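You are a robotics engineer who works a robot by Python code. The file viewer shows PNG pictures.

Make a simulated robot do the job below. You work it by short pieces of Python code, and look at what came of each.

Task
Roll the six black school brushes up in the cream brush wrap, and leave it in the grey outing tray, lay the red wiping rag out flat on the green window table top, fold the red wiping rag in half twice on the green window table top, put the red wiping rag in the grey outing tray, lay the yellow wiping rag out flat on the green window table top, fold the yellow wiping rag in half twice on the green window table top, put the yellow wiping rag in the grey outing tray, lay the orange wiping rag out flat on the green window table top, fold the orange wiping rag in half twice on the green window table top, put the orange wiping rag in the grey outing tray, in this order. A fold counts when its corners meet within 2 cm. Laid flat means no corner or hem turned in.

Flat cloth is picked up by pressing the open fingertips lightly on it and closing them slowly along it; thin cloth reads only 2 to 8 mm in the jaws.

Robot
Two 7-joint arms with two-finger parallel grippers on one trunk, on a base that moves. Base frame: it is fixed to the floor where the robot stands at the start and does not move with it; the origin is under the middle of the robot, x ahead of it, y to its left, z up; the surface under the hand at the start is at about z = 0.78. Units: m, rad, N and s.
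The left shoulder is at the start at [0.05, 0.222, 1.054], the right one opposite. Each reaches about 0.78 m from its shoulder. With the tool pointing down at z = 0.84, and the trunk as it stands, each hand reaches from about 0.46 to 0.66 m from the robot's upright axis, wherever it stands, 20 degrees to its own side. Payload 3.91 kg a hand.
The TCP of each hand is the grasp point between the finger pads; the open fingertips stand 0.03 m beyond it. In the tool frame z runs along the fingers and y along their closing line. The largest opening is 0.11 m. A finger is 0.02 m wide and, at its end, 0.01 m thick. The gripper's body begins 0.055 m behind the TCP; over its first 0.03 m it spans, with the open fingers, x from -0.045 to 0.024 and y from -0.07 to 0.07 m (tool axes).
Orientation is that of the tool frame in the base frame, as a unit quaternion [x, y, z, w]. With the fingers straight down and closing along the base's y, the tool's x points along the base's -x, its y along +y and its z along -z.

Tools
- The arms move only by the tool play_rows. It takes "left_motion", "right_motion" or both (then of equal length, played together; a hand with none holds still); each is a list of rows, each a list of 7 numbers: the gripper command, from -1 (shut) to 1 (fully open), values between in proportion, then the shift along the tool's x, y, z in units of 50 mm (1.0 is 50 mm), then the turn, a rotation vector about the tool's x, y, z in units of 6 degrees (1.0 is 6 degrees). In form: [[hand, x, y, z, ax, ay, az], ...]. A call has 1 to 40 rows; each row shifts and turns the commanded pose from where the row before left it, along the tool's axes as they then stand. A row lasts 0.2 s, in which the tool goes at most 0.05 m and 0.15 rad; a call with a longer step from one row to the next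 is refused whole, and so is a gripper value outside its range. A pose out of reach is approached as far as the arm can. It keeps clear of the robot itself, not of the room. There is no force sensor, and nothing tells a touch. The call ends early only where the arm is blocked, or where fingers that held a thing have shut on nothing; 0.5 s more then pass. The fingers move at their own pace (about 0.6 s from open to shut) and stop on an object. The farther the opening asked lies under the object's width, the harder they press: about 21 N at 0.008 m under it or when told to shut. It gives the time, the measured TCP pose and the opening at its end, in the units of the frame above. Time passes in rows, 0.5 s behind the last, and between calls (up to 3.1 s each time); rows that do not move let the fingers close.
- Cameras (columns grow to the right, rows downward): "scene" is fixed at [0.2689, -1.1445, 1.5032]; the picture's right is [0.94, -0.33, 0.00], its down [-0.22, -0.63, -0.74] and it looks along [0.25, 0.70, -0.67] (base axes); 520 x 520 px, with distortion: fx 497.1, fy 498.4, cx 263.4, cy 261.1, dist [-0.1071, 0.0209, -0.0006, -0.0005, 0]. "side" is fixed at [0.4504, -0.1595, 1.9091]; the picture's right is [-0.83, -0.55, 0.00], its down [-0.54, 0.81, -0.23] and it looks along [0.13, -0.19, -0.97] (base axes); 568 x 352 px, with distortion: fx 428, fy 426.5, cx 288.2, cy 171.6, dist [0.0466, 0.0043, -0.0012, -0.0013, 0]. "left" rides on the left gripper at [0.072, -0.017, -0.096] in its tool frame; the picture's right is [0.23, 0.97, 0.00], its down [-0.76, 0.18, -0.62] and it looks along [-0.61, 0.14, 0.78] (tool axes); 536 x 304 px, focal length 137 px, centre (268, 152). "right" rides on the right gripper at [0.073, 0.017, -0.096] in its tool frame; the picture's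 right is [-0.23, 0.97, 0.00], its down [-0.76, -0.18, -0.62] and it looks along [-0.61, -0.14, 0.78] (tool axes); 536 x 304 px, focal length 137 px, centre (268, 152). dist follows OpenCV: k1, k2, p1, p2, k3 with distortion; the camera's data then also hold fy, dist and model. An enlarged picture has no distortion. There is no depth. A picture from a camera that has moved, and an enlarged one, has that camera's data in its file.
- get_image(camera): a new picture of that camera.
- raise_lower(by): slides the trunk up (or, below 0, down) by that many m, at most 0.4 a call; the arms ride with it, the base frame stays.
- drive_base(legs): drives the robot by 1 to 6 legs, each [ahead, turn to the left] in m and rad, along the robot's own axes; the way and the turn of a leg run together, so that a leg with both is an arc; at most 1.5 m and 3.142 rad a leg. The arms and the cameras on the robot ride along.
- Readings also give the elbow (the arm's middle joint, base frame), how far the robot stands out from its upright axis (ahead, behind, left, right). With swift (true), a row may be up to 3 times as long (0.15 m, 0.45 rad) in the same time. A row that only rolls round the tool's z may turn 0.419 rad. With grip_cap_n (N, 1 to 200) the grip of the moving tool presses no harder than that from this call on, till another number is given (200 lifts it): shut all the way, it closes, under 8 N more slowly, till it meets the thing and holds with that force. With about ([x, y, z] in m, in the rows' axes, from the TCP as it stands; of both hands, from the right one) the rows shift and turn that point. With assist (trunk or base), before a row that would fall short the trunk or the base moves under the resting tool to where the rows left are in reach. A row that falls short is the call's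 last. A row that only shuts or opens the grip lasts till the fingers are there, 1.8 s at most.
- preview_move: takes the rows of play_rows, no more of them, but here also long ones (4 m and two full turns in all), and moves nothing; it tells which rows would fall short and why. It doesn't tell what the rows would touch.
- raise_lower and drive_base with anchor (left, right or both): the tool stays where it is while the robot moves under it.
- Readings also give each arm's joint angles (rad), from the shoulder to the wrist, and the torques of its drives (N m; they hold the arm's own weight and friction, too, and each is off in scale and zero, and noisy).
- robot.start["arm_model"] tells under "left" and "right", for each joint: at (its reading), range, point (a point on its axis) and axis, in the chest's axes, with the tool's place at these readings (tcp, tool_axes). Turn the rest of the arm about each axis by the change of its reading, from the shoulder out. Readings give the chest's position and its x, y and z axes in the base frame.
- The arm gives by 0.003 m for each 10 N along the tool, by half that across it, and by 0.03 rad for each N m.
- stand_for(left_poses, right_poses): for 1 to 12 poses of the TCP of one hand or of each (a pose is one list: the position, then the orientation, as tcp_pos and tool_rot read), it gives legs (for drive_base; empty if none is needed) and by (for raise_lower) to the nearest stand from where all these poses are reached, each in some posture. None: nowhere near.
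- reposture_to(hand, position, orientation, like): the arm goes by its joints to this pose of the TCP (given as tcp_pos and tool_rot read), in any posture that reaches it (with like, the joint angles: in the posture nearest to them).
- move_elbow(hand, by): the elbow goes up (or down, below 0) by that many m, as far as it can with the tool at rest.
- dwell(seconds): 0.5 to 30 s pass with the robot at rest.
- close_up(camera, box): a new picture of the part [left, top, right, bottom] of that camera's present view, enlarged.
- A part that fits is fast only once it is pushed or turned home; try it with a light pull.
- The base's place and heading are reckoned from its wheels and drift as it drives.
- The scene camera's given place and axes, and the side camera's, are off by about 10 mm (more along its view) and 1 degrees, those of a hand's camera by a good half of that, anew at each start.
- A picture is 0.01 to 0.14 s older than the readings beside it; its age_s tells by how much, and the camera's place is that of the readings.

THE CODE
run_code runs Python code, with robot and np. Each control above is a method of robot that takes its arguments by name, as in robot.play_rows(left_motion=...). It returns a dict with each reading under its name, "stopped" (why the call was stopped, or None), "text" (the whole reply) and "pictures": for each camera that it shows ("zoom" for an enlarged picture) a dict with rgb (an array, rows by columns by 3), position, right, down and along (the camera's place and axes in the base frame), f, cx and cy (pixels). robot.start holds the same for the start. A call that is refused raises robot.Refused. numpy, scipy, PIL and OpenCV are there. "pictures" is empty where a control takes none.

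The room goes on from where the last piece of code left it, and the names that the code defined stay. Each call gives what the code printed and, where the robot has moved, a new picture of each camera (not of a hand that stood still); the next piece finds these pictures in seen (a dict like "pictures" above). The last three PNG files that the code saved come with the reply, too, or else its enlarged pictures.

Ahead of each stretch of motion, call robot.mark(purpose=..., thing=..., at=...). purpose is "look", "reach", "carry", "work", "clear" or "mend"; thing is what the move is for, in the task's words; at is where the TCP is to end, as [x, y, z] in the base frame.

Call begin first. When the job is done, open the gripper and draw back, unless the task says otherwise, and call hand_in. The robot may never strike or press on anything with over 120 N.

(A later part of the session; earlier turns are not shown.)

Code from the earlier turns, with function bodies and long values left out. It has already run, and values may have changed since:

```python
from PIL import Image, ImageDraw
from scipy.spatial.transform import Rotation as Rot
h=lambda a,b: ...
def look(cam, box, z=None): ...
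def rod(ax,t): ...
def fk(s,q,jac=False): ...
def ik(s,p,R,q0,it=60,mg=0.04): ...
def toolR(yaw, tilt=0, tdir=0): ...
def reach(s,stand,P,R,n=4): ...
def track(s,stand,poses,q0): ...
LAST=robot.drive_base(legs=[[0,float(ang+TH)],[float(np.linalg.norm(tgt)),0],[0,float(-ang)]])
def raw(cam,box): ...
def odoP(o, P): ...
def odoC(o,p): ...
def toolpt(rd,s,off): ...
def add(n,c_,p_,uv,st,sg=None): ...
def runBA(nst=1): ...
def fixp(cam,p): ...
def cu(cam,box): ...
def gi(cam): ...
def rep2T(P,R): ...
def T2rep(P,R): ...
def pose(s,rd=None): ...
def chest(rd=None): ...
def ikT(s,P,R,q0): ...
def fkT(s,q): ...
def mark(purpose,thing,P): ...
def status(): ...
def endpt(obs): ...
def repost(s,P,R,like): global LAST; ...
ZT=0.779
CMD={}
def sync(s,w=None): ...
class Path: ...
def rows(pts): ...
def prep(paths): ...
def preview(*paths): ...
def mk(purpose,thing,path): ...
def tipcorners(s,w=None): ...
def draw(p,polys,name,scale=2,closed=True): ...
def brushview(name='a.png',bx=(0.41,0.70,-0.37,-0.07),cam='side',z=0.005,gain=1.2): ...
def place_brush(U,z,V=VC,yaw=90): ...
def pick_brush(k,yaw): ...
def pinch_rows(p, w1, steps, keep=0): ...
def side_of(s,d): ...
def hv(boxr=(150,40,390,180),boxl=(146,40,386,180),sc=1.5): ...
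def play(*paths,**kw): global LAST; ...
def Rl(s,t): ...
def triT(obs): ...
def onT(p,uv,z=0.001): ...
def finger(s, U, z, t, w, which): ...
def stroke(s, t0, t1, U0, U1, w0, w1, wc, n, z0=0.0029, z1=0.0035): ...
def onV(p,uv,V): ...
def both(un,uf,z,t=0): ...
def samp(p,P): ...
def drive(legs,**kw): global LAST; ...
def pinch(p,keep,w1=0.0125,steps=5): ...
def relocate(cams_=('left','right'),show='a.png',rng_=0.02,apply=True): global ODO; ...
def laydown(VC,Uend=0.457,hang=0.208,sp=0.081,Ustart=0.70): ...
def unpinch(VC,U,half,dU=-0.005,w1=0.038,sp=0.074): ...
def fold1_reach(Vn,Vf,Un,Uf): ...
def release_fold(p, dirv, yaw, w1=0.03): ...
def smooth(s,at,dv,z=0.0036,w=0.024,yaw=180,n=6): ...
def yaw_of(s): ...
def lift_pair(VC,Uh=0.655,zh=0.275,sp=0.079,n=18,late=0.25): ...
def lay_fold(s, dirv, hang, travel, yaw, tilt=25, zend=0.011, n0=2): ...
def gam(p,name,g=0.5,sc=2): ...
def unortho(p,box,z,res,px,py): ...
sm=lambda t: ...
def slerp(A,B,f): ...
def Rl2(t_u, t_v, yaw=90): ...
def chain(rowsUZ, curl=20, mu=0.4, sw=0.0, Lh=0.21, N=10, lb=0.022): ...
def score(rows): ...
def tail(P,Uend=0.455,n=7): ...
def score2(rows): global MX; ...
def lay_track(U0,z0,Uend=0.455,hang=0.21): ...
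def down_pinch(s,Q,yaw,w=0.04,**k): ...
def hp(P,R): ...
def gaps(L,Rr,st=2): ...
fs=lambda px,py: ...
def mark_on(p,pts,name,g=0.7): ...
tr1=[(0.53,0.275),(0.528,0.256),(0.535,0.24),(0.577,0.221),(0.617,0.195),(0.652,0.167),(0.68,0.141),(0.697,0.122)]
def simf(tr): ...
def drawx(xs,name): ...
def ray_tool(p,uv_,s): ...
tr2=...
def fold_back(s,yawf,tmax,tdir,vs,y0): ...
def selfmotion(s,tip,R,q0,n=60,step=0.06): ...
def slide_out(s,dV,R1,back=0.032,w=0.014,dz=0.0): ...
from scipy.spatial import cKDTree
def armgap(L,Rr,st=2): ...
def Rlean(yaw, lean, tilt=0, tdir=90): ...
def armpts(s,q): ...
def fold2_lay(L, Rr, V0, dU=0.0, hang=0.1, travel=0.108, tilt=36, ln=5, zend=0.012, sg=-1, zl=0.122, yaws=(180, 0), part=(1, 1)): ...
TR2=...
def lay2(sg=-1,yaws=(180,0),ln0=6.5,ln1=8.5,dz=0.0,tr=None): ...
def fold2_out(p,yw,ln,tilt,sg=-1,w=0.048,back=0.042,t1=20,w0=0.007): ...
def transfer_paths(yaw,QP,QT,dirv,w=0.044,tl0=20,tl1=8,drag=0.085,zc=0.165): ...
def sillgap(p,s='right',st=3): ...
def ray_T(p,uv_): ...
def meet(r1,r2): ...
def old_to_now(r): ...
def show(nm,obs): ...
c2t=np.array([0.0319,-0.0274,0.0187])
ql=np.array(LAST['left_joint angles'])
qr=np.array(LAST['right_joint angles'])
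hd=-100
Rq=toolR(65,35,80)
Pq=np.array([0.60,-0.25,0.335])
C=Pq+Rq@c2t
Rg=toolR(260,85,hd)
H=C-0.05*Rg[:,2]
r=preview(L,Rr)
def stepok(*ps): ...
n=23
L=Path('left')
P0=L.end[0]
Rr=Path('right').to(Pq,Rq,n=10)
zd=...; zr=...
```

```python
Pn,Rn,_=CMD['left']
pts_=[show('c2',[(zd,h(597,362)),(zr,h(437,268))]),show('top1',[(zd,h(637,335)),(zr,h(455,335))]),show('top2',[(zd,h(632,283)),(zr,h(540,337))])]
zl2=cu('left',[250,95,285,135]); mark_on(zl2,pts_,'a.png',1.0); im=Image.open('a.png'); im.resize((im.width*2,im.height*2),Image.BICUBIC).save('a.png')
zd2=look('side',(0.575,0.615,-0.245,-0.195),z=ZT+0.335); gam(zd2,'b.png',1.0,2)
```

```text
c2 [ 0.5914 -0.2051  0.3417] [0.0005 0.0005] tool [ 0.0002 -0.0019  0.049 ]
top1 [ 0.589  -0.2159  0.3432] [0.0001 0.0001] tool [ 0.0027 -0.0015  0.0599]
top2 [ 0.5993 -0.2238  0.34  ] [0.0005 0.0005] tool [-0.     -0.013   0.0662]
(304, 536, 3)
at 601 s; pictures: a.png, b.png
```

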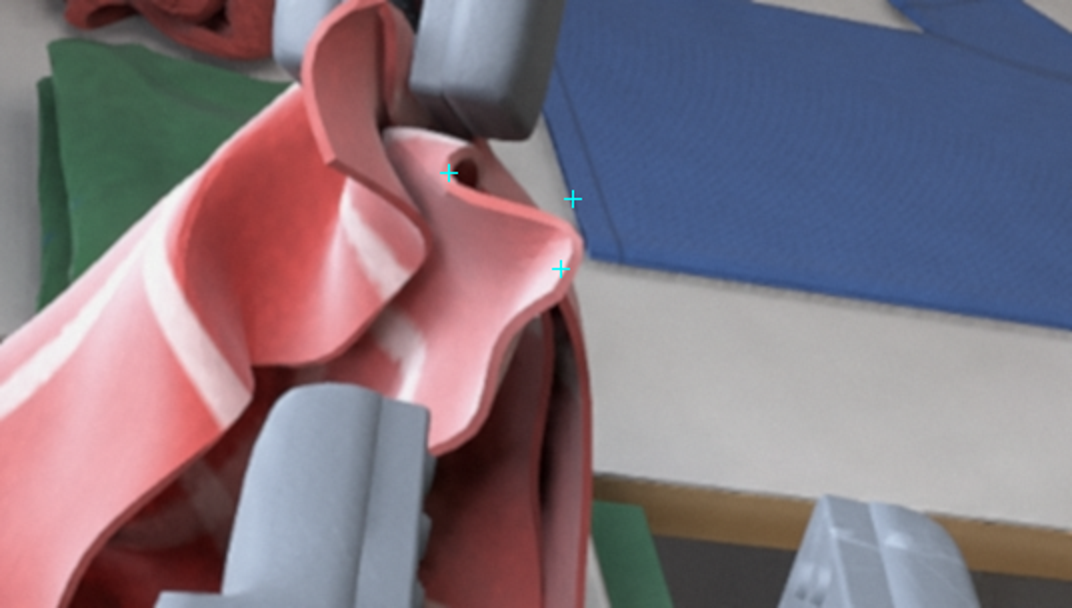

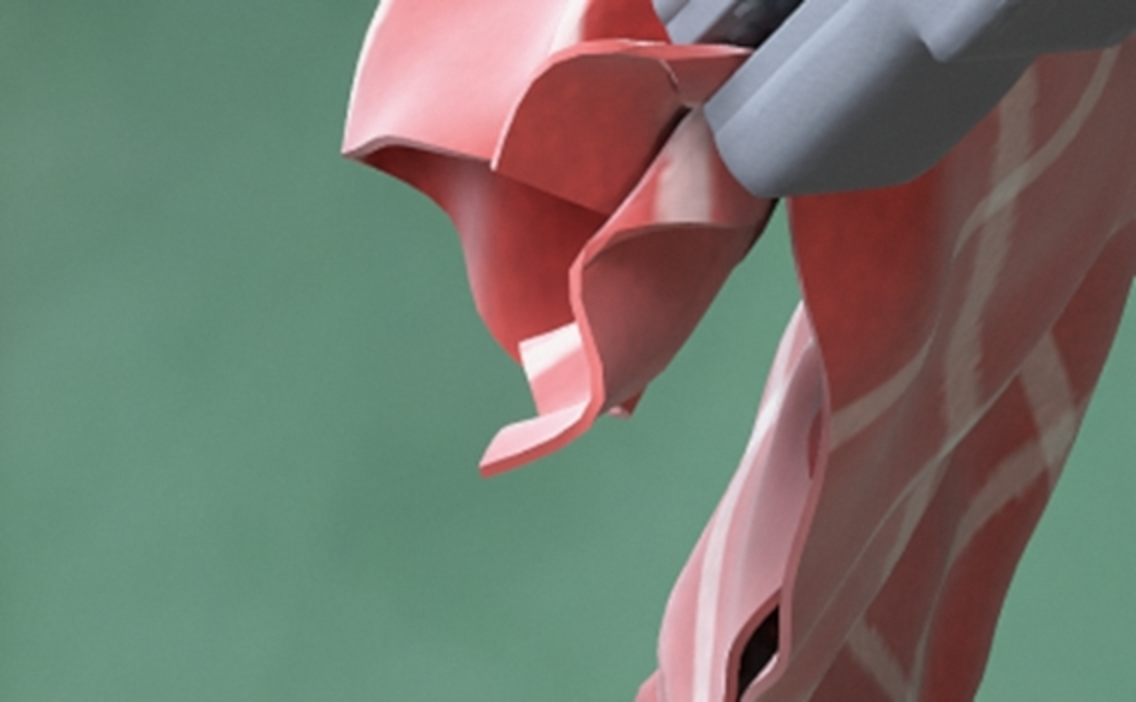

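```python
import inspect
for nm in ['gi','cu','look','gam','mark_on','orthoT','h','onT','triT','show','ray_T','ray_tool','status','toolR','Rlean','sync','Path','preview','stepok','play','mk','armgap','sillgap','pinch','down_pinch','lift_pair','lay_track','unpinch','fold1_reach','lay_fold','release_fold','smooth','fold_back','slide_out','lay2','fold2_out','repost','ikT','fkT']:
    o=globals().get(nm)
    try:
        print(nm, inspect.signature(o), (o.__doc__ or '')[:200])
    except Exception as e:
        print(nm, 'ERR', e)
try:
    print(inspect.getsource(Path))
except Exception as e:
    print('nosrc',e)
status()
```

```text
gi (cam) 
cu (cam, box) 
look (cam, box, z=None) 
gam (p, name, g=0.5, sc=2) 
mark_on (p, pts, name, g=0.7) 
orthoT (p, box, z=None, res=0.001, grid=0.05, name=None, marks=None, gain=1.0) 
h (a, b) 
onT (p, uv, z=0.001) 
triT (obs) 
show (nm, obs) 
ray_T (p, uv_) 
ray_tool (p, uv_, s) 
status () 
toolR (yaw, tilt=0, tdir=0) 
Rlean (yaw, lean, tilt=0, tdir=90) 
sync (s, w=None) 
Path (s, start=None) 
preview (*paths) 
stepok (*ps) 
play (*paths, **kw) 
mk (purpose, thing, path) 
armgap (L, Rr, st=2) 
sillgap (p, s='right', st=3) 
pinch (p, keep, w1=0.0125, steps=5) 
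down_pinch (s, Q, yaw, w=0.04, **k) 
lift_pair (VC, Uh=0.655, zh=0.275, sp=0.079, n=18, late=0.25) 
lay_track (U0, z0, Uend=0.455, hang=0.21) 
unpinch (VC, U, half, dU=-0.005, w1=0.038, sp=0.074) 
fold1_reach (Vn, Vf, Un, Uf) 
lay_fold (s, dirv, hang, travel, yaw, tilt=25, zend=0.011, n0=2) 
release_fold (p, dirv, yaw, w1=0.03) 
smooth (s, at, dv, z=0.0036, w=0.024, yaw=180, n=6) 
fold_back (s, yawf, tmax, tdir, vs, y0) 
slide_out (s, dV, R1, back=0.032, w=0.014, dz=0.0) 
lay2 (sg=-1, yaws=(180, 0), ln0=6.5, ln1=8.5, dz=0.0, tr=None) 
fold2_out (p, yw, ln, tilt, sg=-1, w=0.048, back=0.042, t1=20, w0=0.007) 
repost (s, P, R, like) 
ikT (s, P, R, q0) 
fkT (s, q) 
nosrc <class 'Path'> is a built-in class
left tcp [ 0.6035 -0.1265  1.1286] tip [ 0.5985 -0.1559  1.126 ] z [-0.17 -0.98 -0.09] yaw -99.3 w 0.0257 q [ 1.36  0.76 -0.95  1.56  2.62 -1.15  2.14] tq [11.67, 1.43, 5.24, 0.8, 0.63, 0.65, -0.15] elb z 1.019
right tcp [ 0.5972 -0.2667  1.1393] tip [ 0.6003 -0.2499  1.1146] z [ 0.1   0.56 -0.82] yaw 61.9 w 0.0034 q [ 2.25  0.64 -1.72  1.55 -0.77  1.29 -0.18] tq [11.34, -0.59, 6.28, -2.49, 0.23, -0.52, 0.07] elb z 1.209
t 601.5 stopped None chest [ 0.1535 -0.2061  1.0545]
at 601 s; pictures: none, as the robot has not moved
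```

```python
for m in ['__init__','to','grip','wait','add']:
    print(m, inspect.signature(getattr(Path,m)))
print([x for x in dir(Path) if not x.startswith('__')])
p=Path('left'); print({k:(type(v), getattr(v,'shape',None)) for k,v in p.__dict__.items()})
print(CMD['left'])
import dis
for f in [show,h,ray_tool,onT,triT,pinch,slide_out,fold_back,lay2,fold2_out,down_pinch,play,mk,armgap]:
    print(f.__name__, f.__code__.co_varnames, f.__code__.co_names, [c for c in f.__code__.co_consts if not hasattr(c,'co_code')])
pl=gi('left'); gam(pl,'l.png',0.7,2)
pr=gi('right'); gam(pr,'r.png',0.7,2)
ps=gi('scene'); gam(ps,'s.png',0.7,2)
print(tr1,tr2,TR2)
```

```text
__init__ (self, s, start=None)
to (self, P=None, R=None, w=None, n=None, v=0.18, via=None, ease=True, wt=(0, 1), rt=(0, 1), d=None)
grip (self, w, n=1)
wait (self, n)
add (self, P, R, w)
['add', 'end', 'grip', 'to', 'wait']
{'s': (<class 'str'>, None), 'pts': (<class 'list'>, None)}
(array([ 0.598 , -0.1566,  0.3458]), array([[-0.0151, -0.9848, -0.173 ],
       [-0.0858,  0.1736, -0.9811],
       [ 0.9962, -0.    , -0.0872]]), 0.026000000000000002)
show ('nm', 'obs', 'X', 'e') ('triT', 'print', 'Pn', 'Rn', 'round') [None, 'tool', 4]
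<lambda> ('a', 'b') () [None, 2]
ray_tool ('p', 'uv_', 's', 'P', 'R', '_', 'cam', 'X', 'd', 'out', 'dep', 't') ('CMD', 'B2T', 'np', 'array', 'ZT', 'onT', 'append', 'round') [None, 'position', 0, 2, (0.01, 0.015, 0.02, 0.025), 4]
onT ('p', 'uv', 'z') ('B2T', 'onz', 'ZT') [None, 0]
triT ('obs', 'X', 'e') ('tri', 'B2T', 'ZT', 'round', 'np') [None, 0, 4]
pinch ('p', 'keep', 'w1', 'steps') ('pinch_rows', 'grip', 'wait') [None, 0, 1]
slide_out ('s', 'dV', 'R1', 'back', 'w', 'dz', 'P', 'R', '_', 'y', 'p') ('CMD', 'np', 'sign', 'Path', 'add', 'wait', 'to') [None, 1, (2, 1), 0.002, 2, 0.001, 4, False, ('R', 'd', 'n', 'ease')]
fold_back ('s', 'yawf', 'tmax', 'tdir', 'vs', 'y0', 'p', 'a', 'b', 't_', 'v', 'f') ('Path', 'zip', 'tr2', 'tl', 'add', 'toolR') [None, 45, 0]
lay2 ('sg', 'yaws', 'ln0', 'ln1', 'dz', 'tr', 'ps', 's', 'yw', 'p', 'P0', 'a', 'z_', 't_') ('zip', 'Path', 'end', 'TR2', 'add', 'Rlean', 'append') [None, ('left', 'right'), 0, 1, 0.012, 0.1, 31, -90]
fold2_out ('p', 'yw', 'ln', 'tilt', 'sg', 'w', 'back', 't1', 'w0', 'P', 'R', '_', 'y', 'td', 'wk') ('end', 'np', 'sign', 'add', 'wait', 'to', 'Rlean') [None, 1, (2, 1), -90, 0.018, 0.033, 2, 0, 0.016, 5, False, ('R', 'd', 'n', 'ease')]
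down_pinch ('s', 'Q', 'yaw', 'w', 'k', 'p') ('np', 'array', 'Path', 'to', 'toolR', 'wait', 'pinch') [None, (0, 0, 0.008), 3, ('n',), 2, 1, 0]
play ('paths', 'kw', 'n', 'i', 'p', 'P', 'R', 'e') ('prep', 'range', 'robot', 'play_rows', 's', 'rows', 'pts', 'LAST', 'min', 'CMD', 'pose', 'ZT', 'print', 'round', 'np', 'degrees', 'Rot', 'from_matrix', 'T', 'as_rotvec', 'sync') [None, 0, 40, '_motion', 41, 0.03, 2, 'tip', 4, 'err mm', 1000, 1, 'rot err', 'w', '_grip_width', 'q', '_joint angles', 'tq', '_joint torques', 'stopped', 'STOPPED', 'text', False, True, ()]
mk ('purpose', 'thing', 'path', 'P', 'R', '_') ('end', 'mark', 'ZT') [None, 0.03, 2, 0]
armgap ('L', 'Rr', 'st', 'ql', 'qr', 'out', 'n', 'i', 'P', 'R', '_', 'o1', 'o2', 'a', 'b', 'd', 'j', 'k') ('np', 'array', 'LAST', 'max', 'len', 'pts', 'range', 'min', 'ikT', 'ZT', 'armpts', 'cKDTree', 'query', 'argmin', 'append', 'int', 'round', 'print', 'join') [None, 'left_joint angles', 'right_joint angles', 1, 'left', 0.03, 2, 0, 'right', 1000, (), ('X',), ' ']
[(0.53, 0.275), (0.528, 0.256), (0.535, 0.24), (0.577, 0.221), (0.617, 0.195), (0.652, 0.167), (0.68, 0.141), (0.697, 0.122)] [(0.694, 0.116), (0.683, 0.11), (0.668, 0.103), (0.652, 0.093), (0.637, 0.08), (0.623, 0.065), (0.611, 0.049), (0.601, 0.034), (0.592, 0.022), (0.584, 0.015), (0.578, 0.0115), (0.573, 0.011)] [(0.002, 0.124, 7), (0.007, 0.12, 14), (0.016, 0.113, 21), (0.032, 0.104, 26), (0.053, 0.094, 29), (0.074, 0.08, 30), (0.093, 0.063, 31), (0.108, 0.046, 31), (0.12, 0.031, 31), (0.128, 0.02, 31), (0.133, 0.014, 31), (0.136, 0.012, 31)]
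at 601 s; pictures: l.png, r.png, s.png
```

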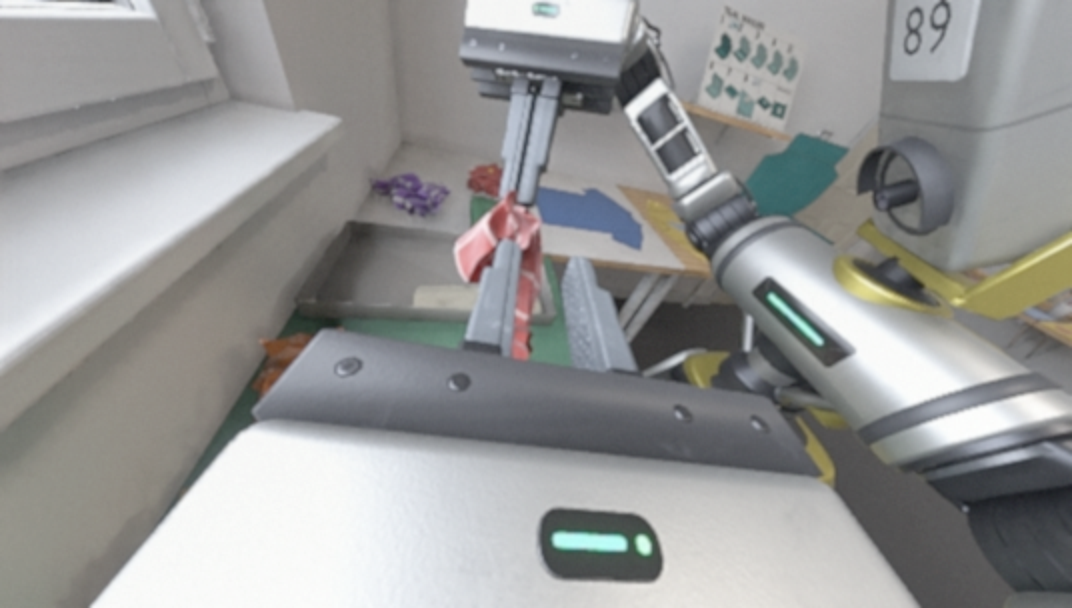

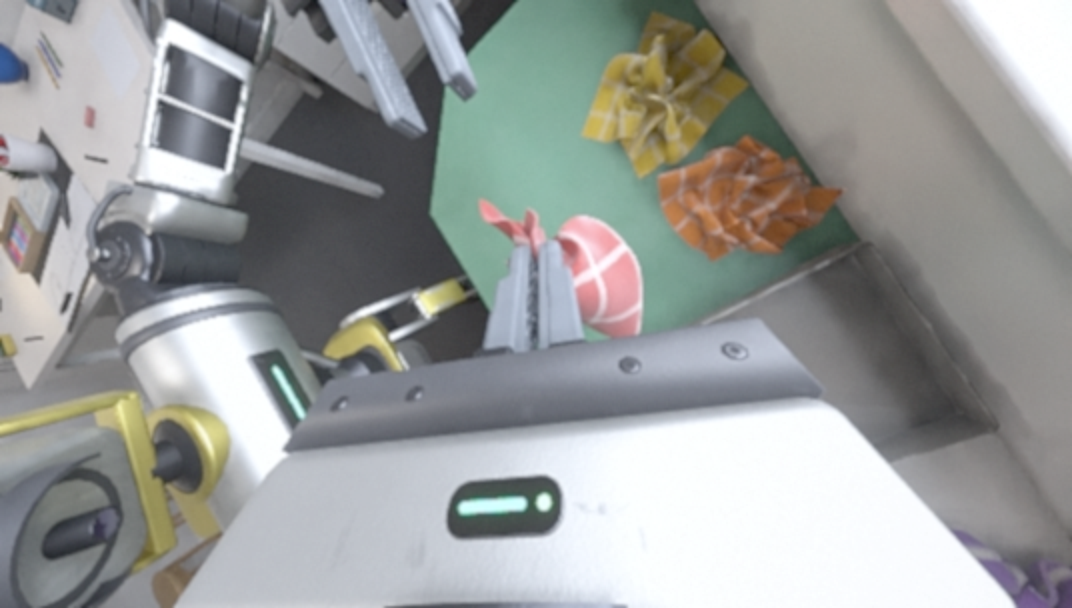

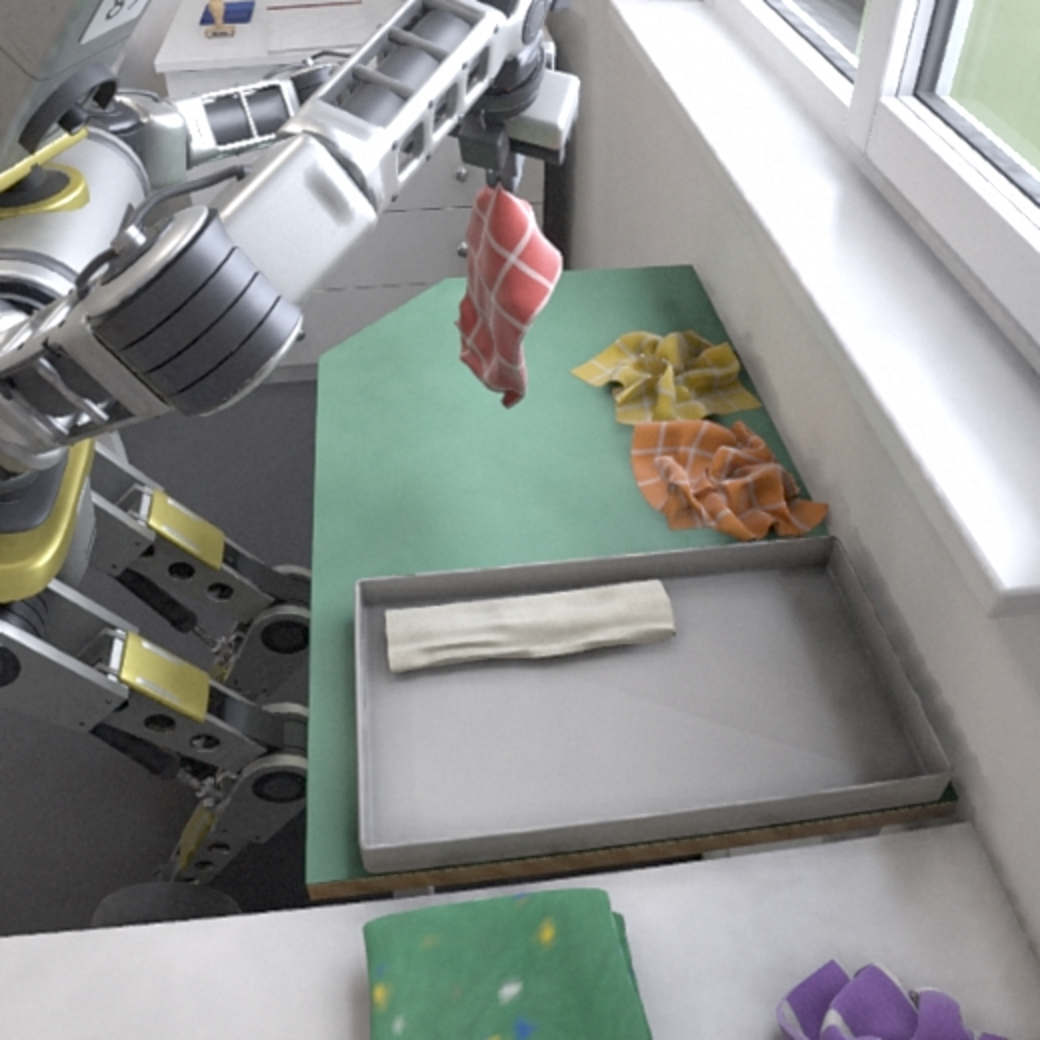

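```python
a=cu('left',[215,75,305,165]); gam(a,'a.png',0.8,1)
b=cu('right',[215,70,305,160]); gam(b,'b.png',0.8,1)
print(a['rgb'].shape)
c=look('side',(0.52,0.68,-0.29,-0.13),z=ZT+0.33); gam(c,'c.png',0.7,1)
```

```text
(304, 536, 3)
at 601 s; pictures: a.png, b.png, c.png
```

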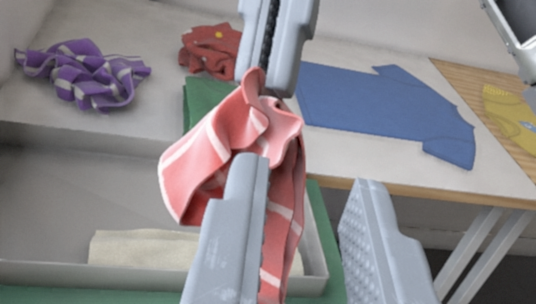

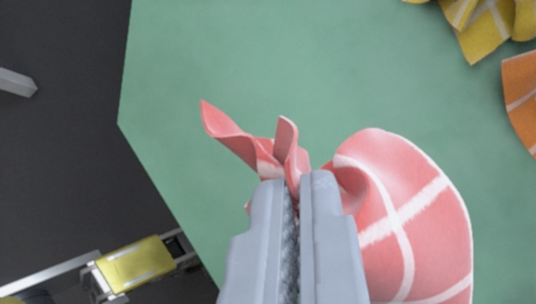

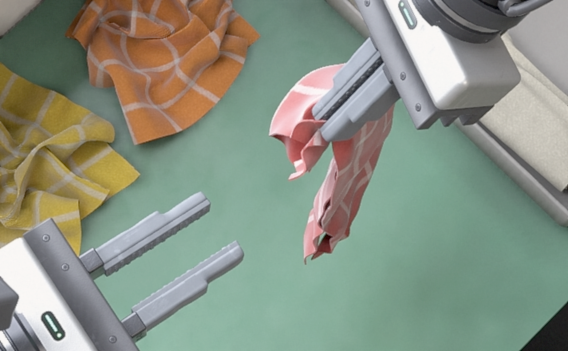

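```python
P,R,w=CMD['left']
Q=P+R@np.array([-0.010,-0.003,0.065])
L=Path('left').to(Q,R,0.026,n=6)
print(Q); r=preview(L); print(r['text'][:200])
armgap(L,Path('right'),1)
mk('reach','red wiping rag',L)
play(L)
a=cu('left',[215,75,305,165]); gam(a,'a.png',0.8,1)
b=cu('right',[215,70,305,160]); gam(b,'b.png',0.8,1)
c=look('side',(0.54,0.66,-0.27,-0.17),z=ZT+0.33); gam(c,'c.png',0.7,1)
```

```text
[ 0.5898 -0.2201  0.3302]
6 rows: every row is in reach
every row is in reach
(0, 187, (0.45)) (1, 181, (0.45)) (2, 171, (0.44)) (3, 158, (0.44)) (4, 146, (0.44)) (5, 137, (0.43)) (6, 131, (0.43))
[ 1.36  0.65 -1.02  1.62  2.55 -0.99  2.16] [ 2.24  0.64 -1.72  1.55 -0.77  1.28 -0.19]
left tip [ 0.5901 -0.2204  0.3311] err mm [ 0.2 -0.3  1. ] rot err [ 0.1 -0.1  0.4] w 0.0257 q [ 1.28  0.61 -0.9   1.62  2.44 -1.03  2.24] tq [12.47, 0.74, 5.56, 1.59]
at 603 s; pictures: scene, left, side, a.png, b.png, c.png
```

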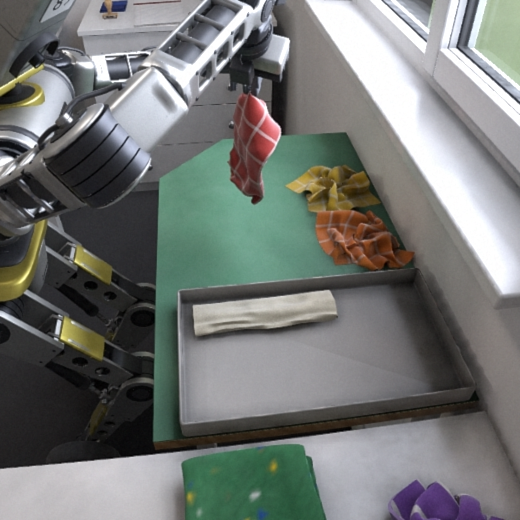

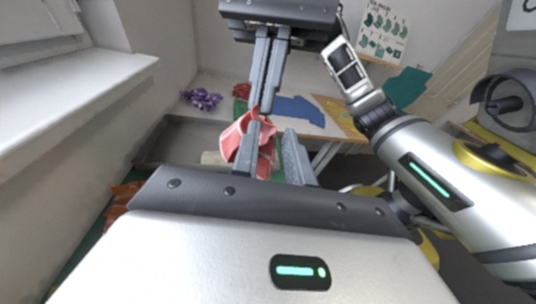

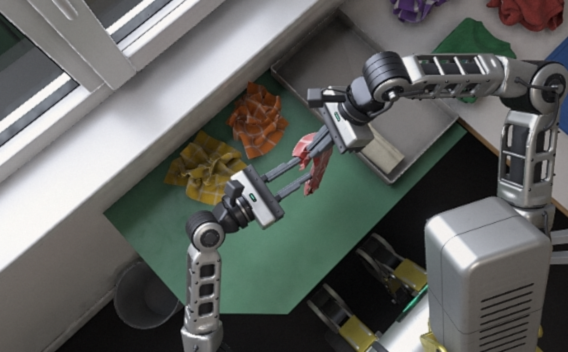

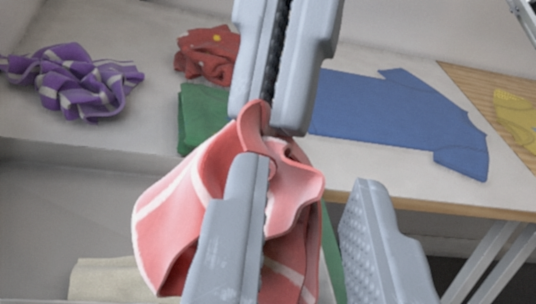

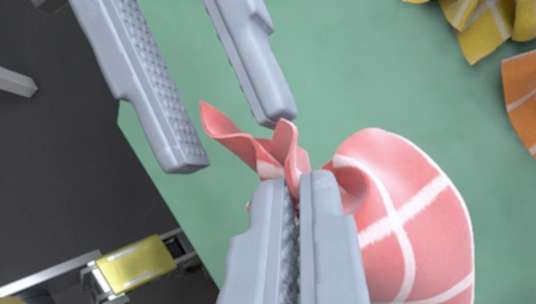

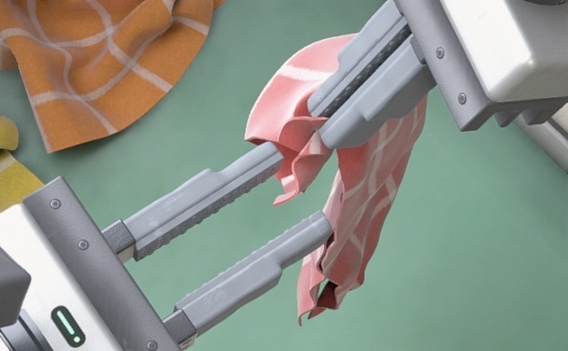

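```python
P,R,w=CMD['left']
L=Path('left').to(P+R@np.array([0.001,0.001,0.004]),R,0.016,n=2,ease=False).grip(0.0,1).wait(1)
mk('reach','red wiping rag',L)
play(L)
a=cu('left',[215,75,305,165]); gam(a,'a.png',0.8,1)
b=cu('right',[215,70,305,160]); gam(b,'b.png',0.8,1)
c=look('side',(0.54,0.66,-0.27,-0.17),z=ZT+0.33); gam(c,'c.png',0.7,1)
```

```text
left tip [ 0.5887 -0.2237  0.3319] err mm [0.6 0.2 1.1] rot err [ 0.  -0.2  0.4] w 0.0019 q [ 1.29  0.6  -0.9   1.63  2.43 -1.02  2.24] tq [12.69, 0.37, 5.48, 0.89]
at 605 s; pictures: scene, left, side, a.png, b.png, c.png
```

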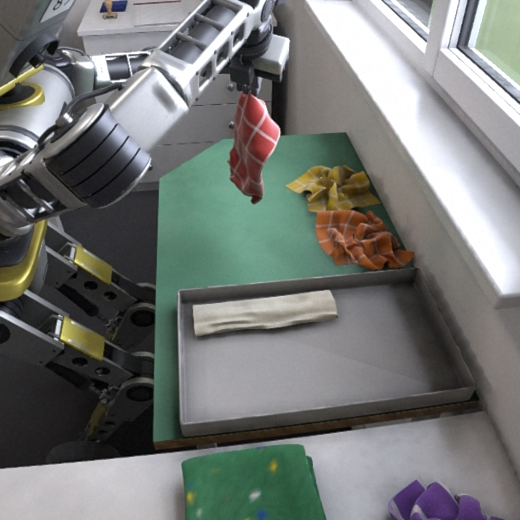

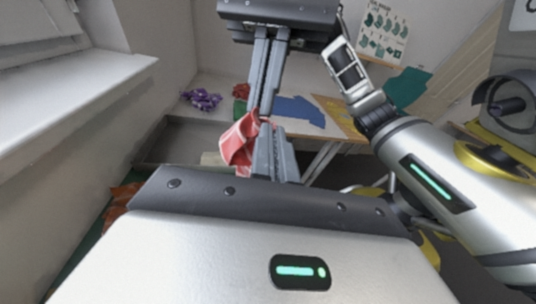

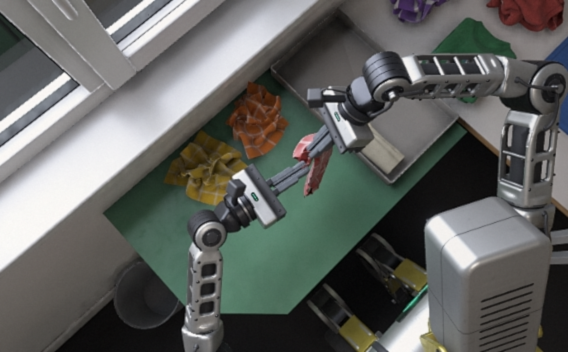

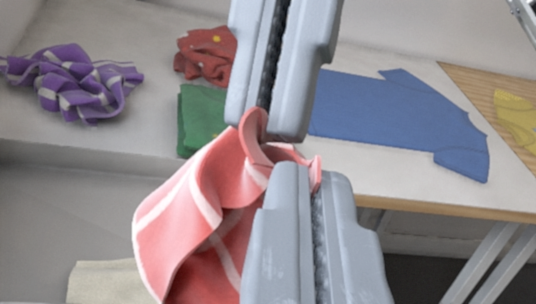

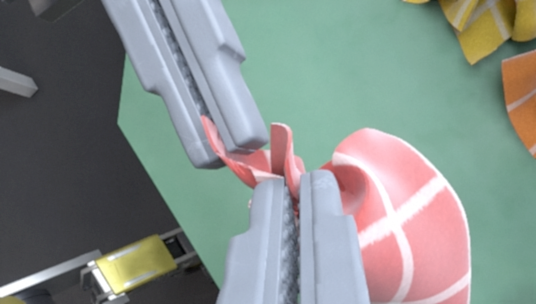

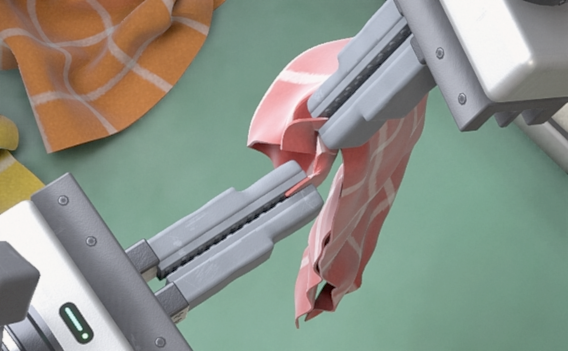

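```python
def sweep(p,P1,a0,a1,n,w=None,pt=(0,1),rt=(0,1),via=None):
    # a=(yaw,tilt,tdir) interpolated explicitly
    P0,R0,w0=p.end()
    a0=np.array(a0,float);a1=np.array(a1,float);P1=np.array(P1,float)
    for i in range(1,n+1):
        t=i/n
        fp=sm(np.clip((t-pt[0])/(pt[1]-pt[0]),0,1)); 
        tr=np.clip((t-rt[0])/(rt[1]-rt[0]),0,1)
        # trapezoid speed for the turn
        e=0.18; v=1/(1-e)
        fr=v*tr*tr/(2*e) if tr<e else (1-v*(1-tr)**2/(2*e) if tr>1-e else v*(tr-e/2))
        a=a0+(a1-a0)*fr
        if via is None: P=P0+(P1-P0)*fp
        else: P=(1-fp)**2*P0+2*fp*(1-fp)*np.array(via)+fp**2*P1
        p.add(P,toolR(*a),w0 if w is None else w0+(w-w0)*fp)
    return p
L=Path('left').wait(2)
sweep(L,(0.58,-0.12,0.40),(260,85,260),(100,0,260),27,pt=(0,0.6))
Rr=Path('right').grip(0.022,1).wait(1)
P,R,w=CMD['right']
Rr.to(P-R[:,2]*0.04+np.array([0,-0.015,0]),R,0.03,n=4)
Rr.to((0.55,-0.27,0.215),toolR(70,60,70),0.034,n=16,via=(0.56,-0.34,0.30))
print(stepok(L,Rr)); r=preview(L,Rr); print(r['text'][:300]); armgap(L,Rr,2)
```

```text
Traceback (most recent call last):
  File "code240", line 19, in <module>
    sweep(L,(0.58,-0.12,0.40),(260,85,260),(100,0,260),27,pt=(0,0.6))
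    ~~~~~^^^^^^^^^^^^^^^^^^^^^^^^^^^^^^^^^^^^^^^^^^^^^^^^^^^^^^^^^^^^
  File "code240", line 4, in sweep
    P0,R0,w0=p.end()
             ~~~~~^^
TypeError: 'tuple' object is not callable
at 605 s; pictures: none, as the robot has not moved
```

```python
def sweep(p,P1,a0,a1,n,w=None,pt=(0,1),rt=(0,1),via=None):
    P0,R0,w0=p.end
    a0=np.array(a0,float);a1=np.array(a1,float);P1=np.array(P1,float)
    for i in range(1,n+1):
        t=i/n
        fp=sm(np.clip((t-pt[0])/(pt[1]-pt[0]),0,1)); 
        tr=np.clip((t-rt[0])/(rt[1]-rt[0]),0,1)
        e=0.18; v=1/(1-e)
        fr=v*tr*tr/(2*e) if tr<e else (1-v*(1-tr)**2/(2*e) if tr>1-e else v*(tr-e/2))
        a=a0+(a1-a0)*fr
        if via is None: P=P0+(P1-P0)*fp
        else: P=(1-fp)**2*P0+2*fp*(1-fp)*np.array(via)+fp**2*P1
        p.add(P,toolR(*a),w0 if w is None else w0+(w-w0)*fp)
    return p
L=Path('left').wait(2)
sweep(L,(0.58,-0.12,0.40),(260,85,260),(100,0,260),27,pt=(0,0.6))
Rr=Path('right').grip(0.022,1).wait(1)
P,R,w=CMD['right']
Rr.to(P-R[:,2]*0.04+np.array([0,-0.015,0]),R,0.03,n=4)
Rr.to((0.55,-0.27,0.215),toolR(70,60,70),0.034,n=16,via=(0.56,-0.34,0.30))
print(stepok(L,Rr)); r=preview(L,Rr); print(r['text'][:300]); armgap(L,Rr,2)
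```

```text
max step 0.143 0.048
True
43 rows: left hand would fall short: row 11 (row 11: the arm would meet the other arm; short by 0.003 m and 0.244 rad; another posture of the arm reaches the last pose; with assist the robot looks for a place from which the rows are in reach)
right hand would fall short: row 11, 13, 14, 15, 21, 22 (row 11: the arm would meet the other arm; short by 0.082 m and 0.035 rad; another posture of the arm reaches the last pose; with assist the robot looks for a place from which the rows are in reach)
left hand would fall short: row 11 (row 11: the arm would meet the other arm; short by 0.003 m and 0.244 rad; another posture of the arm reaches the last pose; with assist the robot looks for a place from which the rows are in reach)
right hand would fall short: row 11, 13, 14, 15, 21, 22 (row 11: t
(0, 127, (0.43)) (2, 127, (0.43)) (4, 150, (0.44)) (6, 166, (0.46)) (8, 131, (0.48)) (10, 94, (0.5)) (12, 59, (0.51)) (14, 20, (0.53)) (16, 4, (0.46)) (18, 4, (0.5)) (20, 26, (0.45)) (22, 52, (0.42)) (24, 137, (0.44), 'X') (26, 202, (0.46), 'X') (28, 232, (0.47), 'X') (30, 212, (0.47)) (32, 184, (0.47)) (34, 158, (0.48)) (36, 128, (0.48)) (38, 141, (0.48)) (40, 162, (0.48), 'X') (42, 183, (0.48), 'X') (43, 195, (0.48), 'X')
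[ 2.44  0.22 -1.83  1.02  2.33 -1.97 -0.56] [ 2.5   0.86 -2.53  2.27 -2.82 -0.14  1.53]
at 605 s; pictures: scene, side
```

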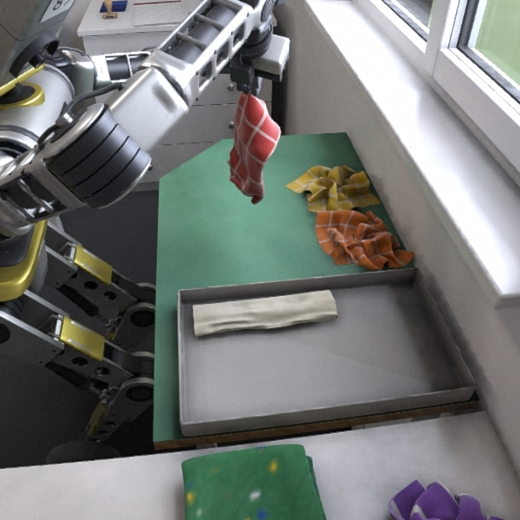

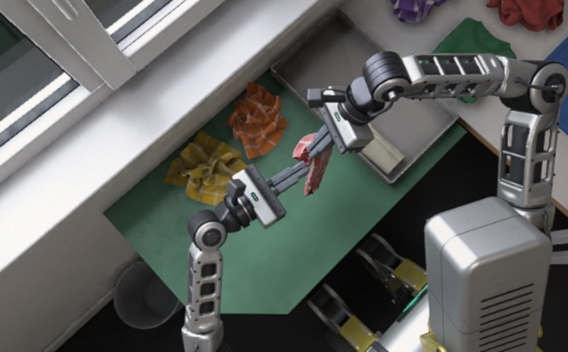

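```python
print(len(L.pts),len(Rr.pts))
for i,(P,R,w) in enumerate(L.pts): print(i,P.round(3),R[:,2].round(2),R[:,0].round(2),w)
for i,(P,R,w) in enumerate(Rr.pts): print(i,P.round(3),R[:,2].round(2),R[:,0].round(2),w)
```

```text
44 44
0 [ 0.588 -0.224  0.331] [-0.17 -0.98 -0.09] [-0.02 -0.09  1.  ] 0.0
1 [ 0.588 -0.224  0.331] [-0.17 -0.98 -0.09] [-0.02 -0.09  1.  ] 0.0
2 [ 0.588 -0.224  0.331] [-0.17 -0.98 -0.09] [-0.02 -0.09  1.  ] 0.0
3 [ 0.588 -0.223  0.332] [-0.17 -0.98 -0.09] [-0.03 -0.09  1.  ] 0.0
4 [ 0.588 -0.22   0.334] [-0.17 -0.98 -0.11] [-0.07 -0.1   0.99] 0.0
5 [ 0.587 -0.215  0.337] [-0.17 -0.97 -0.15] [-0.14 -0.13  0.98] 0.0
6 [ 0.587 -0.208  0.341] [-0.17 -0.97 -0.2 ] [-0.24 -0.15  0.96] 0.0
7 [ 0.586 -0.2    0.347] [-0.17 -0.95 -0.26] [-0.36 -0.18  0.92] 0.0
8 [ 0.586 -0.192  0.352] [-0.16 -0.93 -0.32] [-0.48 -0.21  0.85] 0.0
9 [ 0.585 -0.182  0.358] [-0.16 -0.91 -0.38] [-0.59 -0.22  0.77] 0.0
10 [ 0.584 -0.173  0.365] [-0.16 -0.88 -0.44] [-0.7  -0.22  0.68] 0.0
11 [ 0.583 -0.163  0.371] [-0.15 -0.85 -0.5 ] [-0.78 -0.21  0.58] 0.0
12 [ 0.583 -0.154  0.377] [-0.14 -0.82 -0.56] [-0.86 -0.18  0.48] 0.0
13 [ 0.582 -0.145  0.383] [-0.14 -0.78 -0.61] [-0.92 -0.13  0.37] 0.0
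14 [ 0.581 -0.137  0.388] [-0.13 -0.73 -0.67] [-0.96 -0.07  0.27] 0.0
15 [ 0.581 -0.131  0.393] [-0.12 -0.69 -0.71] [-0.99  0.    0.16] 0.0
16 [ 0.58  -0.125  0.397] [-0.11 -0.64 -0.76] [-0.99  0.09  0.07] 0.0
17 [ 0.58  -0.122  0.399] [-0.1  -0.59 -0.8 ] [-0.98  0.19 -0.01] 0.0
18 [ 0.58 -0.12  0.4 ] [-0.09 -0.53 -0.84] [-0.95  0.29 -0.08] 0.0
19 [ 0.58 -0.12  0.4 ] [-0.08 -0.48 -0.87] [-0.91  0.39 -0.13] 0.0
20 [ 0.58 -0.12  0.4 ] [-0.07 -0.42 -0.9 ] [-0.85  0.5  -0.16] 0.0
21 [ 0.58 -0.12  0.4 ] [-0.06 -0.36 -0.93] [-0.77  0.61 -0.18] 0.0
22 [ 0.58 -0.12  0.4 ] [-0.05 -0.3  -0.95] [-0.69  0.7  -0.18] 0.0
23 [ 0.58 -0.12  0.4 ] [-0.04 -0.23 -0.97] [-0.59  0.79 -0.17] 0.0
24 [ 0.58 -0.12  0.4 ] [-0.03 -0.17 -0.99] [-0.48  0.87 -0.13] 0.0
25 [ 0.58 -0.12  0.4 ] [-0.02 -0.11 -0.99] [-0.37  0.92 -0.09] 0.0
26 [ 0.58 -0.12  0.4 ] [-0.01 -0.06 -1.  ] [-0.29  0.96 -0.06] 0.0
27 [ 0.58 -0.12  0.4 ] [-0.   -0.03 -1.  ] [-0.22  0.97 -0.03] 0.0
28 [ 0.58 -0.12  0.4 ] [-0.   -0.01 -1.  ] [-0.19  0.98 -0.01] 0.0
29 [ 0.58 -0.12  0.4 ] [ 0.  0. -1.] [-0.17  0.98  0.  ] 0.0
30 [ 0.58 -0.12  0.4 ] [ 0.  0. -1.] [-0.17  0.98  0.  ] 0.0
31 [ 0.58 -0.12  0.4 ] [ 0.  0. -1.] [-0.17  0.98  0.  ] 0.0
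32 [ 0.58 -0.12  0.4 ] [ 0.  0. -1.] [-0.17  0.98  0.  ] 0.0
33 [ 0.58 -0.12  0.4 ] [ 0.  0. -1.] [-0.17  0.98  0.  ] 0.0
34 [ 0.58 -0.12  0.4 ] [ 0.  0. -1.] [-0.17  0.98  0.  ] 0.0
35 [ 0.58 -0.12  0.4 ] [ 0.  0. -1.] [-0.17  0.98  0.  ] 0.0
36 [ 0.58 -0.12  0.4 ] [ 0.  0. -1.] [-0.17  0.98  0.  ] 0.0
37 [ 0.58 -0.12  0.4 ] [ 0.  0. -1.] [-0.17  0.98  0.  ] 0.0
38 [ 0.58 -0.12  0.4 ] [ 0.  0. -1.] [-0.17  0.98  0.  ] 0.0
39 [ 0.58 -0.12  0.4 ] [ 0.  0. -1.] [-0.17  0.98  0.  ] 0.0
40 [ 0.58 -0.12  0.4 ] [ 0.  0. -1.] [-0.17  0.98  0.  ] 0.0
41 [ 0.58 -0.12  0.4 ] [ 0.  0. -1.] [-0.17  0.98  0.  ] 0.0
42 [ 0.58 -0.12  0.4 ] [ 0.  0. -1.] [-0.17  0.98  0.  ] 0.0
43 [ 0.58 -0.12  0.4 ] [ 0.  0. -1.] [-0.17  0.98  0.  ] 0.0
0 [ 0.6   -0.25   0.335] [ 0.1   0.56 -0.82] [0.39 0.73 0.55] 0.0
1 [ 0.6   -0.25   0.335] [ 0.1   0.56 -0.82] [0.39 0.73 0.55] 0.022
2 [ 0.6   -0.25   0.335] [ 0.1   0.56 -0.82] [0.39 0.73 0.55] 0.022
3 [ 0.599 -0.257  0.341] [ 0.1   0.56 -0.82] [0.39 0.73 0.55] 0.024
4 [ 0.598 -0.269  0.351] [ 0.1   0.56 -0.82] [0.39 0.73 0.55] 0.026
5 [ 0.597 -0.28   0.361] [ 0.1   0.56 -0.82] [0.39 0.73 0.55] 0.027999999999999997
6 [ 0.596 -0.288  0.368] [ 0.1   0.56 -0.82] [0.39 0.73 0.55] 0.03
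7 [ 0.595 -0.27   0.372] [ 0.11  0.57 -0.81] [0.39 0.73 0.56] 0.030108108108108107
8 [ 0.594 -0.25   0.376] [ 0.11  0.58 -0.81] [0.38 0.72 0.57] 0.030216216216216216
9 [ 0.592 -0.228  0.38 ] [ 0.12  0.59 -0.8 ] [0.38 0.72 0.59] 0.030324324324324324
10 [ 0.588 -0.203  0.384] [ 0.13  0.6  -0.79] [0.37 0.71 0.6 ] 0.030432432432432432
11 [ 0.584 -0.176  0.388] [ 0.13  0.6  -0.79] [0.37 0.71 0.61] 0.03054054054054054
12 [ 0.578 -0.146  0.391] [ 0.14  0.61 -0.78] [0.36 0.7  0.62] 0.03064864864864865
13 [ 0.569 -0.115  0.393] [ 0.14  0.62 -0.77] [0.36 0.69 0.63] 0.030756756756756758
14 [ 0.558 -0.082  0.393] [ 0.15  0.63 -0.76] [0.35 0.69 0.63] 0.030864864864864866
15 [ 0.543 -0.048  0.39 ] [ 0.16  0.64 -0.76] [0.35 0.68 0.64] 0.030972972972972974
16 [ 0.523 -0.015  0.384] [ 0.16  0.64 -0.75] [0.34 0.67 0.65] 0.031081081081081083
17 [0.499 0.016 0.374] [ 0.17  0.65 -0.74] [0.34 0.67 0.66] 0.031189189189189188
18 [0.47  0.042 0.359] [ 0.17  0.66 -0.73] [0.33 0.66 0.67] 0.0312972972972973
19 [0.437 0.063 0.34 ] [ 0.18  0.67 -0.72] [0.33 0.66 0.68] 0.03140540540540541
20 [0.401 0.078 0.317] [ 0.19  0.67 -0.72] [0.32 0.65 0.69] 0.031513513513513516
21 [0.364 0.088 0.292] [ 0.19  0.68 -0.71] [0.31 0.64 0.7 ] 0.031621621621621625
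22 [0.326 0.092 0.265] [ 0.2   0.69 -0.7 ] [0.31 0.63 0.71] 0.03172972972972973
23 [0.289 0.091 0.236] [ 0.2   0.69 -0.69] [0.3  0.63 0.72] 0.03183783783783784
24 [0.252 0.087 0.207] [ 0.21  0.7  -0.68] [0.3  0.62 0.73] 0.03194594594594595
25 [0.216 0.079 0.177] [ 0.21  0.71 -0.67] [0.29 0.61 0.73] 0.03205405405405405
26 [0.181 0.066 0.147] [ 0.22  0.71 -0.67] [0.28 0.61 0.74] 0.03216216216216217
27 [0.153 0.045 0.116] [ 0.22  0.72 -0.66] [0.28 0.6  0.75] 0.03227027027027027
28 [0.181 0.019 0.117] [ 0.23  0.73 -0.65] [0.27 0.59 0.76] 0.03237837837837838
29 [0.222 0.006 0.134] [ 0.23  0.73 -0.64] [0.27 0.58 0.77] 0.032486486486486485
30 [ 0.261 -0.007  0.152] [ 0.24  0.74 -0.63] [0.26 0.58 0.78] 0.03259459459459459
31 [ 0.299 -0.021  0.168] [ 0.24  0.75 -0.62] [0.25 0.57 0.78] 0.0327027027027027
32 [ 0.335 -0.037  0.183] [ 0.25  0.75 -0.61] [0.25 0.56 0.79] 0.03281081081081081
33 [ 0.369 -0.056  0.195] [ 0.25  0.76 -0.6 ] [0.24 0.55 0.8 ] 0.03291891891891892
34 [ 0.4   -0.077  0.205] [ 0.26  0.76 -0.59] [0.23 0.54 0.81] 0.03302702702702703
35 [ 0.428 -0.099  0.213] [ 0.26  0.77 -0.58] [0.23 0.54 0.81] 0.033135135135135135
36 [ 0.453 -0.123  0.218] [ 0.27  0.78 -0.57] [0.22 0.53 0.82] 0.033243243243243244
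37 [ 0.475 -0.147  0.221] [ 0.27  0.78 -0.56] [0.21 0.52 0.83] 0.03335135135135135
38 [ 0.494 -0.171  0.222] [ 0.28  0.79 -0.55] [0.21 0.51 0.83] 0.03345945945945946
39 [ 0.51  -0.194  0.222] [ 0.28  0.79 -0.54] [0.2  0.5  0.84] 0.03356756756756757
40 [ 0.523 -0.216  0.221] [ 0.28  0.8  -0.53] [0.19 0.5  0.85] 0.03367567567567568
41 [ 0.534 -0.236  0.219] [ 0.29  0.8  -0.52] [0.19 0.49 0.85] 0.033783783783783786
42 [ 0.543 -0.254  0.217] [ 0.29  0.81 -0.51] [0.18 0.48 0.86] 0.033891891891891894
43 [ 0.55  -0.27   0.215] [ 0.3   0.81 -0.5 ] [0.17 0.47 0.87] 0.034
at 605 s; pictures: none, as the robot has not moved
```

```python
L=Path('left').wait(2)
sweep(L,(0.58,-0.12,0.40),(260,85,260),(100,0,260),26,pt=(0,0.6))
Rr=Path('right').grip(0.022,1).wait(1)
P,R,w=CMD['right']
Rr.to(P-R[:,2]*0.04+np.array([0,-0.015,0]),R,0.03,n=4)
Rr.to((0.56,-0.26,0.225),toolR(70,50,70),0.034,n=18,via=[(0.58,-0.31,0.30)])
print(len(L.pts),len(Rr.pts))
print(stepok(L,Rr)); r=preview(L,Rr); print(r['text'][:300]); armgap(L,Rr,2)
for t in (50,60,70,80):
  for yw in (45,70,90,110):
    o=ikT('right',np.array([0.58,-0.17,0.18+ZT])-toolR(yw,t,yw)[:,2]*0.03,toolR(yw,t,yw),np.array(LAST['right_joint angles']))
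    print(t,yw,o)
```

```text
29 25
max step 0.148 0.015
True
28 rows: every row is in reach
every row is in reach
(0, 127, (0.43)) (2, 127, (0.43)) (4, 150, (0.44)) (6, 166, (0.46)) (8, 166, (0.48)) (10, 165, (0.46)) (12, 169, (0.48)) (14, 179, (0.5)) (16, 187, (0.5)) (18, 184, (0.51)) (20, 176, (0.5)) (22, 171, (0.5)) (24, 169, (0.49)) (26, 166, (0.49)) (28, 164, (0.48))
[ 2.44  0.22 -1.83  1.02  2.33 -1.97 -0.56] [ 2.1   1.02 -1.83  2.16 -1.12  0.71 -0.16]
50 45 (array([ 2.3062,  0.4622, -2.1272,  2.2273, -2.1504,  0.594 ,  1.4366]), True)
50 70 (array([ 2.0992,  0.6467, -2.0073,  2.0606, -1.3547,  0.4299,  0.1442]), True)
50 90 (array([ 1.8109,  0.6665, -1.7159,  1.8331, -0.9213,  0.7545, -0.6269]), True)
50 110 (array([ 1.6946,  0.544 , -1.5935,  1.5512, -0.7287,  1.1087, -1.0686]), True)
60 45 (array([ 2.0264,  0.601 , -1.958 ,  2.3219, -2.5236,  0.7785,  1.523 ]), True)
60 70 (array([ 2.0989,  0.6959, -2.117 ,  2.1248, -1.6036,  0.1739,  0.3145]), True)
60 90 (array([ 1.6671,  0.742 , -1.6397,  1.8654, -0.8464,  0.6525, -0.7829]), True)
60 110 (array([ 1.5748,  0.5884, -1.5265,  1.5452, -0.6348,  1.0741, -1.1873]), True)
70 45 (array([ 1.6362,  0.702 , -1.7176,  2.3793, -2.8223,  0.9039,  1.4297]), True)
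70 70 (array([ 2.2166,  0.6146, -2.3964,  2.1602, -1.1948, -0.2534, -0.1004]), True)
70 90 (array([ 1.4809,  0.7897, -1.5229,  1.8753, -0.7384,  0.5867, -0.9827]), True)
70 110 (array([ 1.446 ,  0.6127, -1.452 ,  1.5288, -0.534 ,  1.0587, -1.3115]), True)
80 45 (array([ 0.4123,  0.3286, -0.6658,  2.3932, -2.8223,  1.0481,  0.3107]), True)
80 70 (array([ 1.9293,  0.7644, -2.1976,  2.1624, -1.2068, -0.2898, -0.3181]), True)
80 90 (array([ 1.257 ,  0.8001, -1.3632,  1.8641, -0.6149,  0.5669, -1.2054]), True)
80 110 (array([ 1.3117,  0.6138, -1.3713,  1.5003, -0.4321,  1.0652, -1.4356]), True)
at 605 s; pictures: scene, side
```

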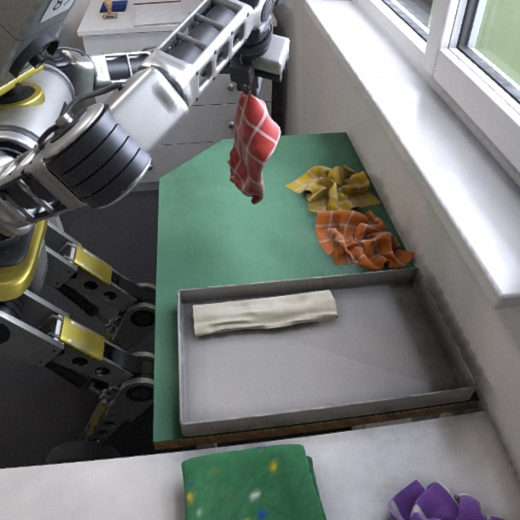

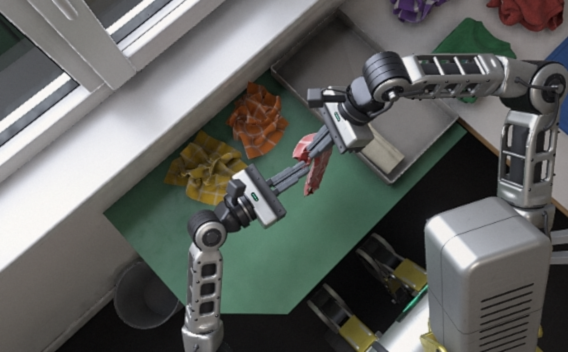

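```python
L=Path('left').wait(2)
sweep(L,(0.58,-0.11,0.39),(260,85,260),(100,0,260),26,pt=(0,0.6))
Rr=Path('right').grip(0.022,1).wait(1)
P,R,w=CMD['right']
Rr.to(P-R[:,2]*0.04+np.array([0,-0.015,0]),R,0.03,n=4)
Rr.to((0.565,-0.235,0.21),toolR(88,55,88),0.034,n=22,via=[(0.58,-0.30,0.29)])
ok=stepok(L,Rr); r=preview(L,Rr); print(r['text'][:100]); armgap(L,Rr,3)
if ok and 'every row' in r['text']:
    mk('mend','red wiping rag',L)
    play(L,Rr)
    a=cu('right',[188,40,348,200]); gam(a,'a.png',0.8,2)
    b=look('scene',(0.48,0.68,-0.2,-0.02),z=ZT+0.2); gam(b,'b.png',0.7,2)
```

```text
max step 0.148 0.015
28 rows: every row is in reach
every row is in reach
(0, 127, (0.43)) (3, 136, (0.43)) (6, 168, (0.46)) (9, 171, (0.44)) (12, 173, (0.48)) (15, 187, (0.49)) (18, 182, (0.5)) (21, 170, (0.49)) (24, 169, (0.48)) (27, 167, (0.48)) (28, 169, (0.47))
[ 2.4   0.28 -1.76  1.09  2.28 -1.97 -0.52] [ 1.83  0.93 -1.68  1.96 -0.81  0.8  -0.73]
left tip [ 0.58   -0.1091  0.3906] err mm [-0.   0.9  0.6] rot err [-0.  -0.3 -0. ] w 0.0019 q [ 2.38  0.28 -1.73  1.1   2.25 -1.98 -0.51] tq [10.34, 1.34, 3.79, -2.39]
right tip [ 0.5647 -0.2348  0.2109] err mm [-0.3  0.2  0.9] rot err [-0.1  0.1 -0.1] w 0.0335 q [ 1.83  0.93 -1.68  1.96 -0.81  0.8  -0.73] tq [10.66, -0.4, 6.42, -0.96]
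at 612 s; pictures: scene, right, left, side, a.png, b.png
```

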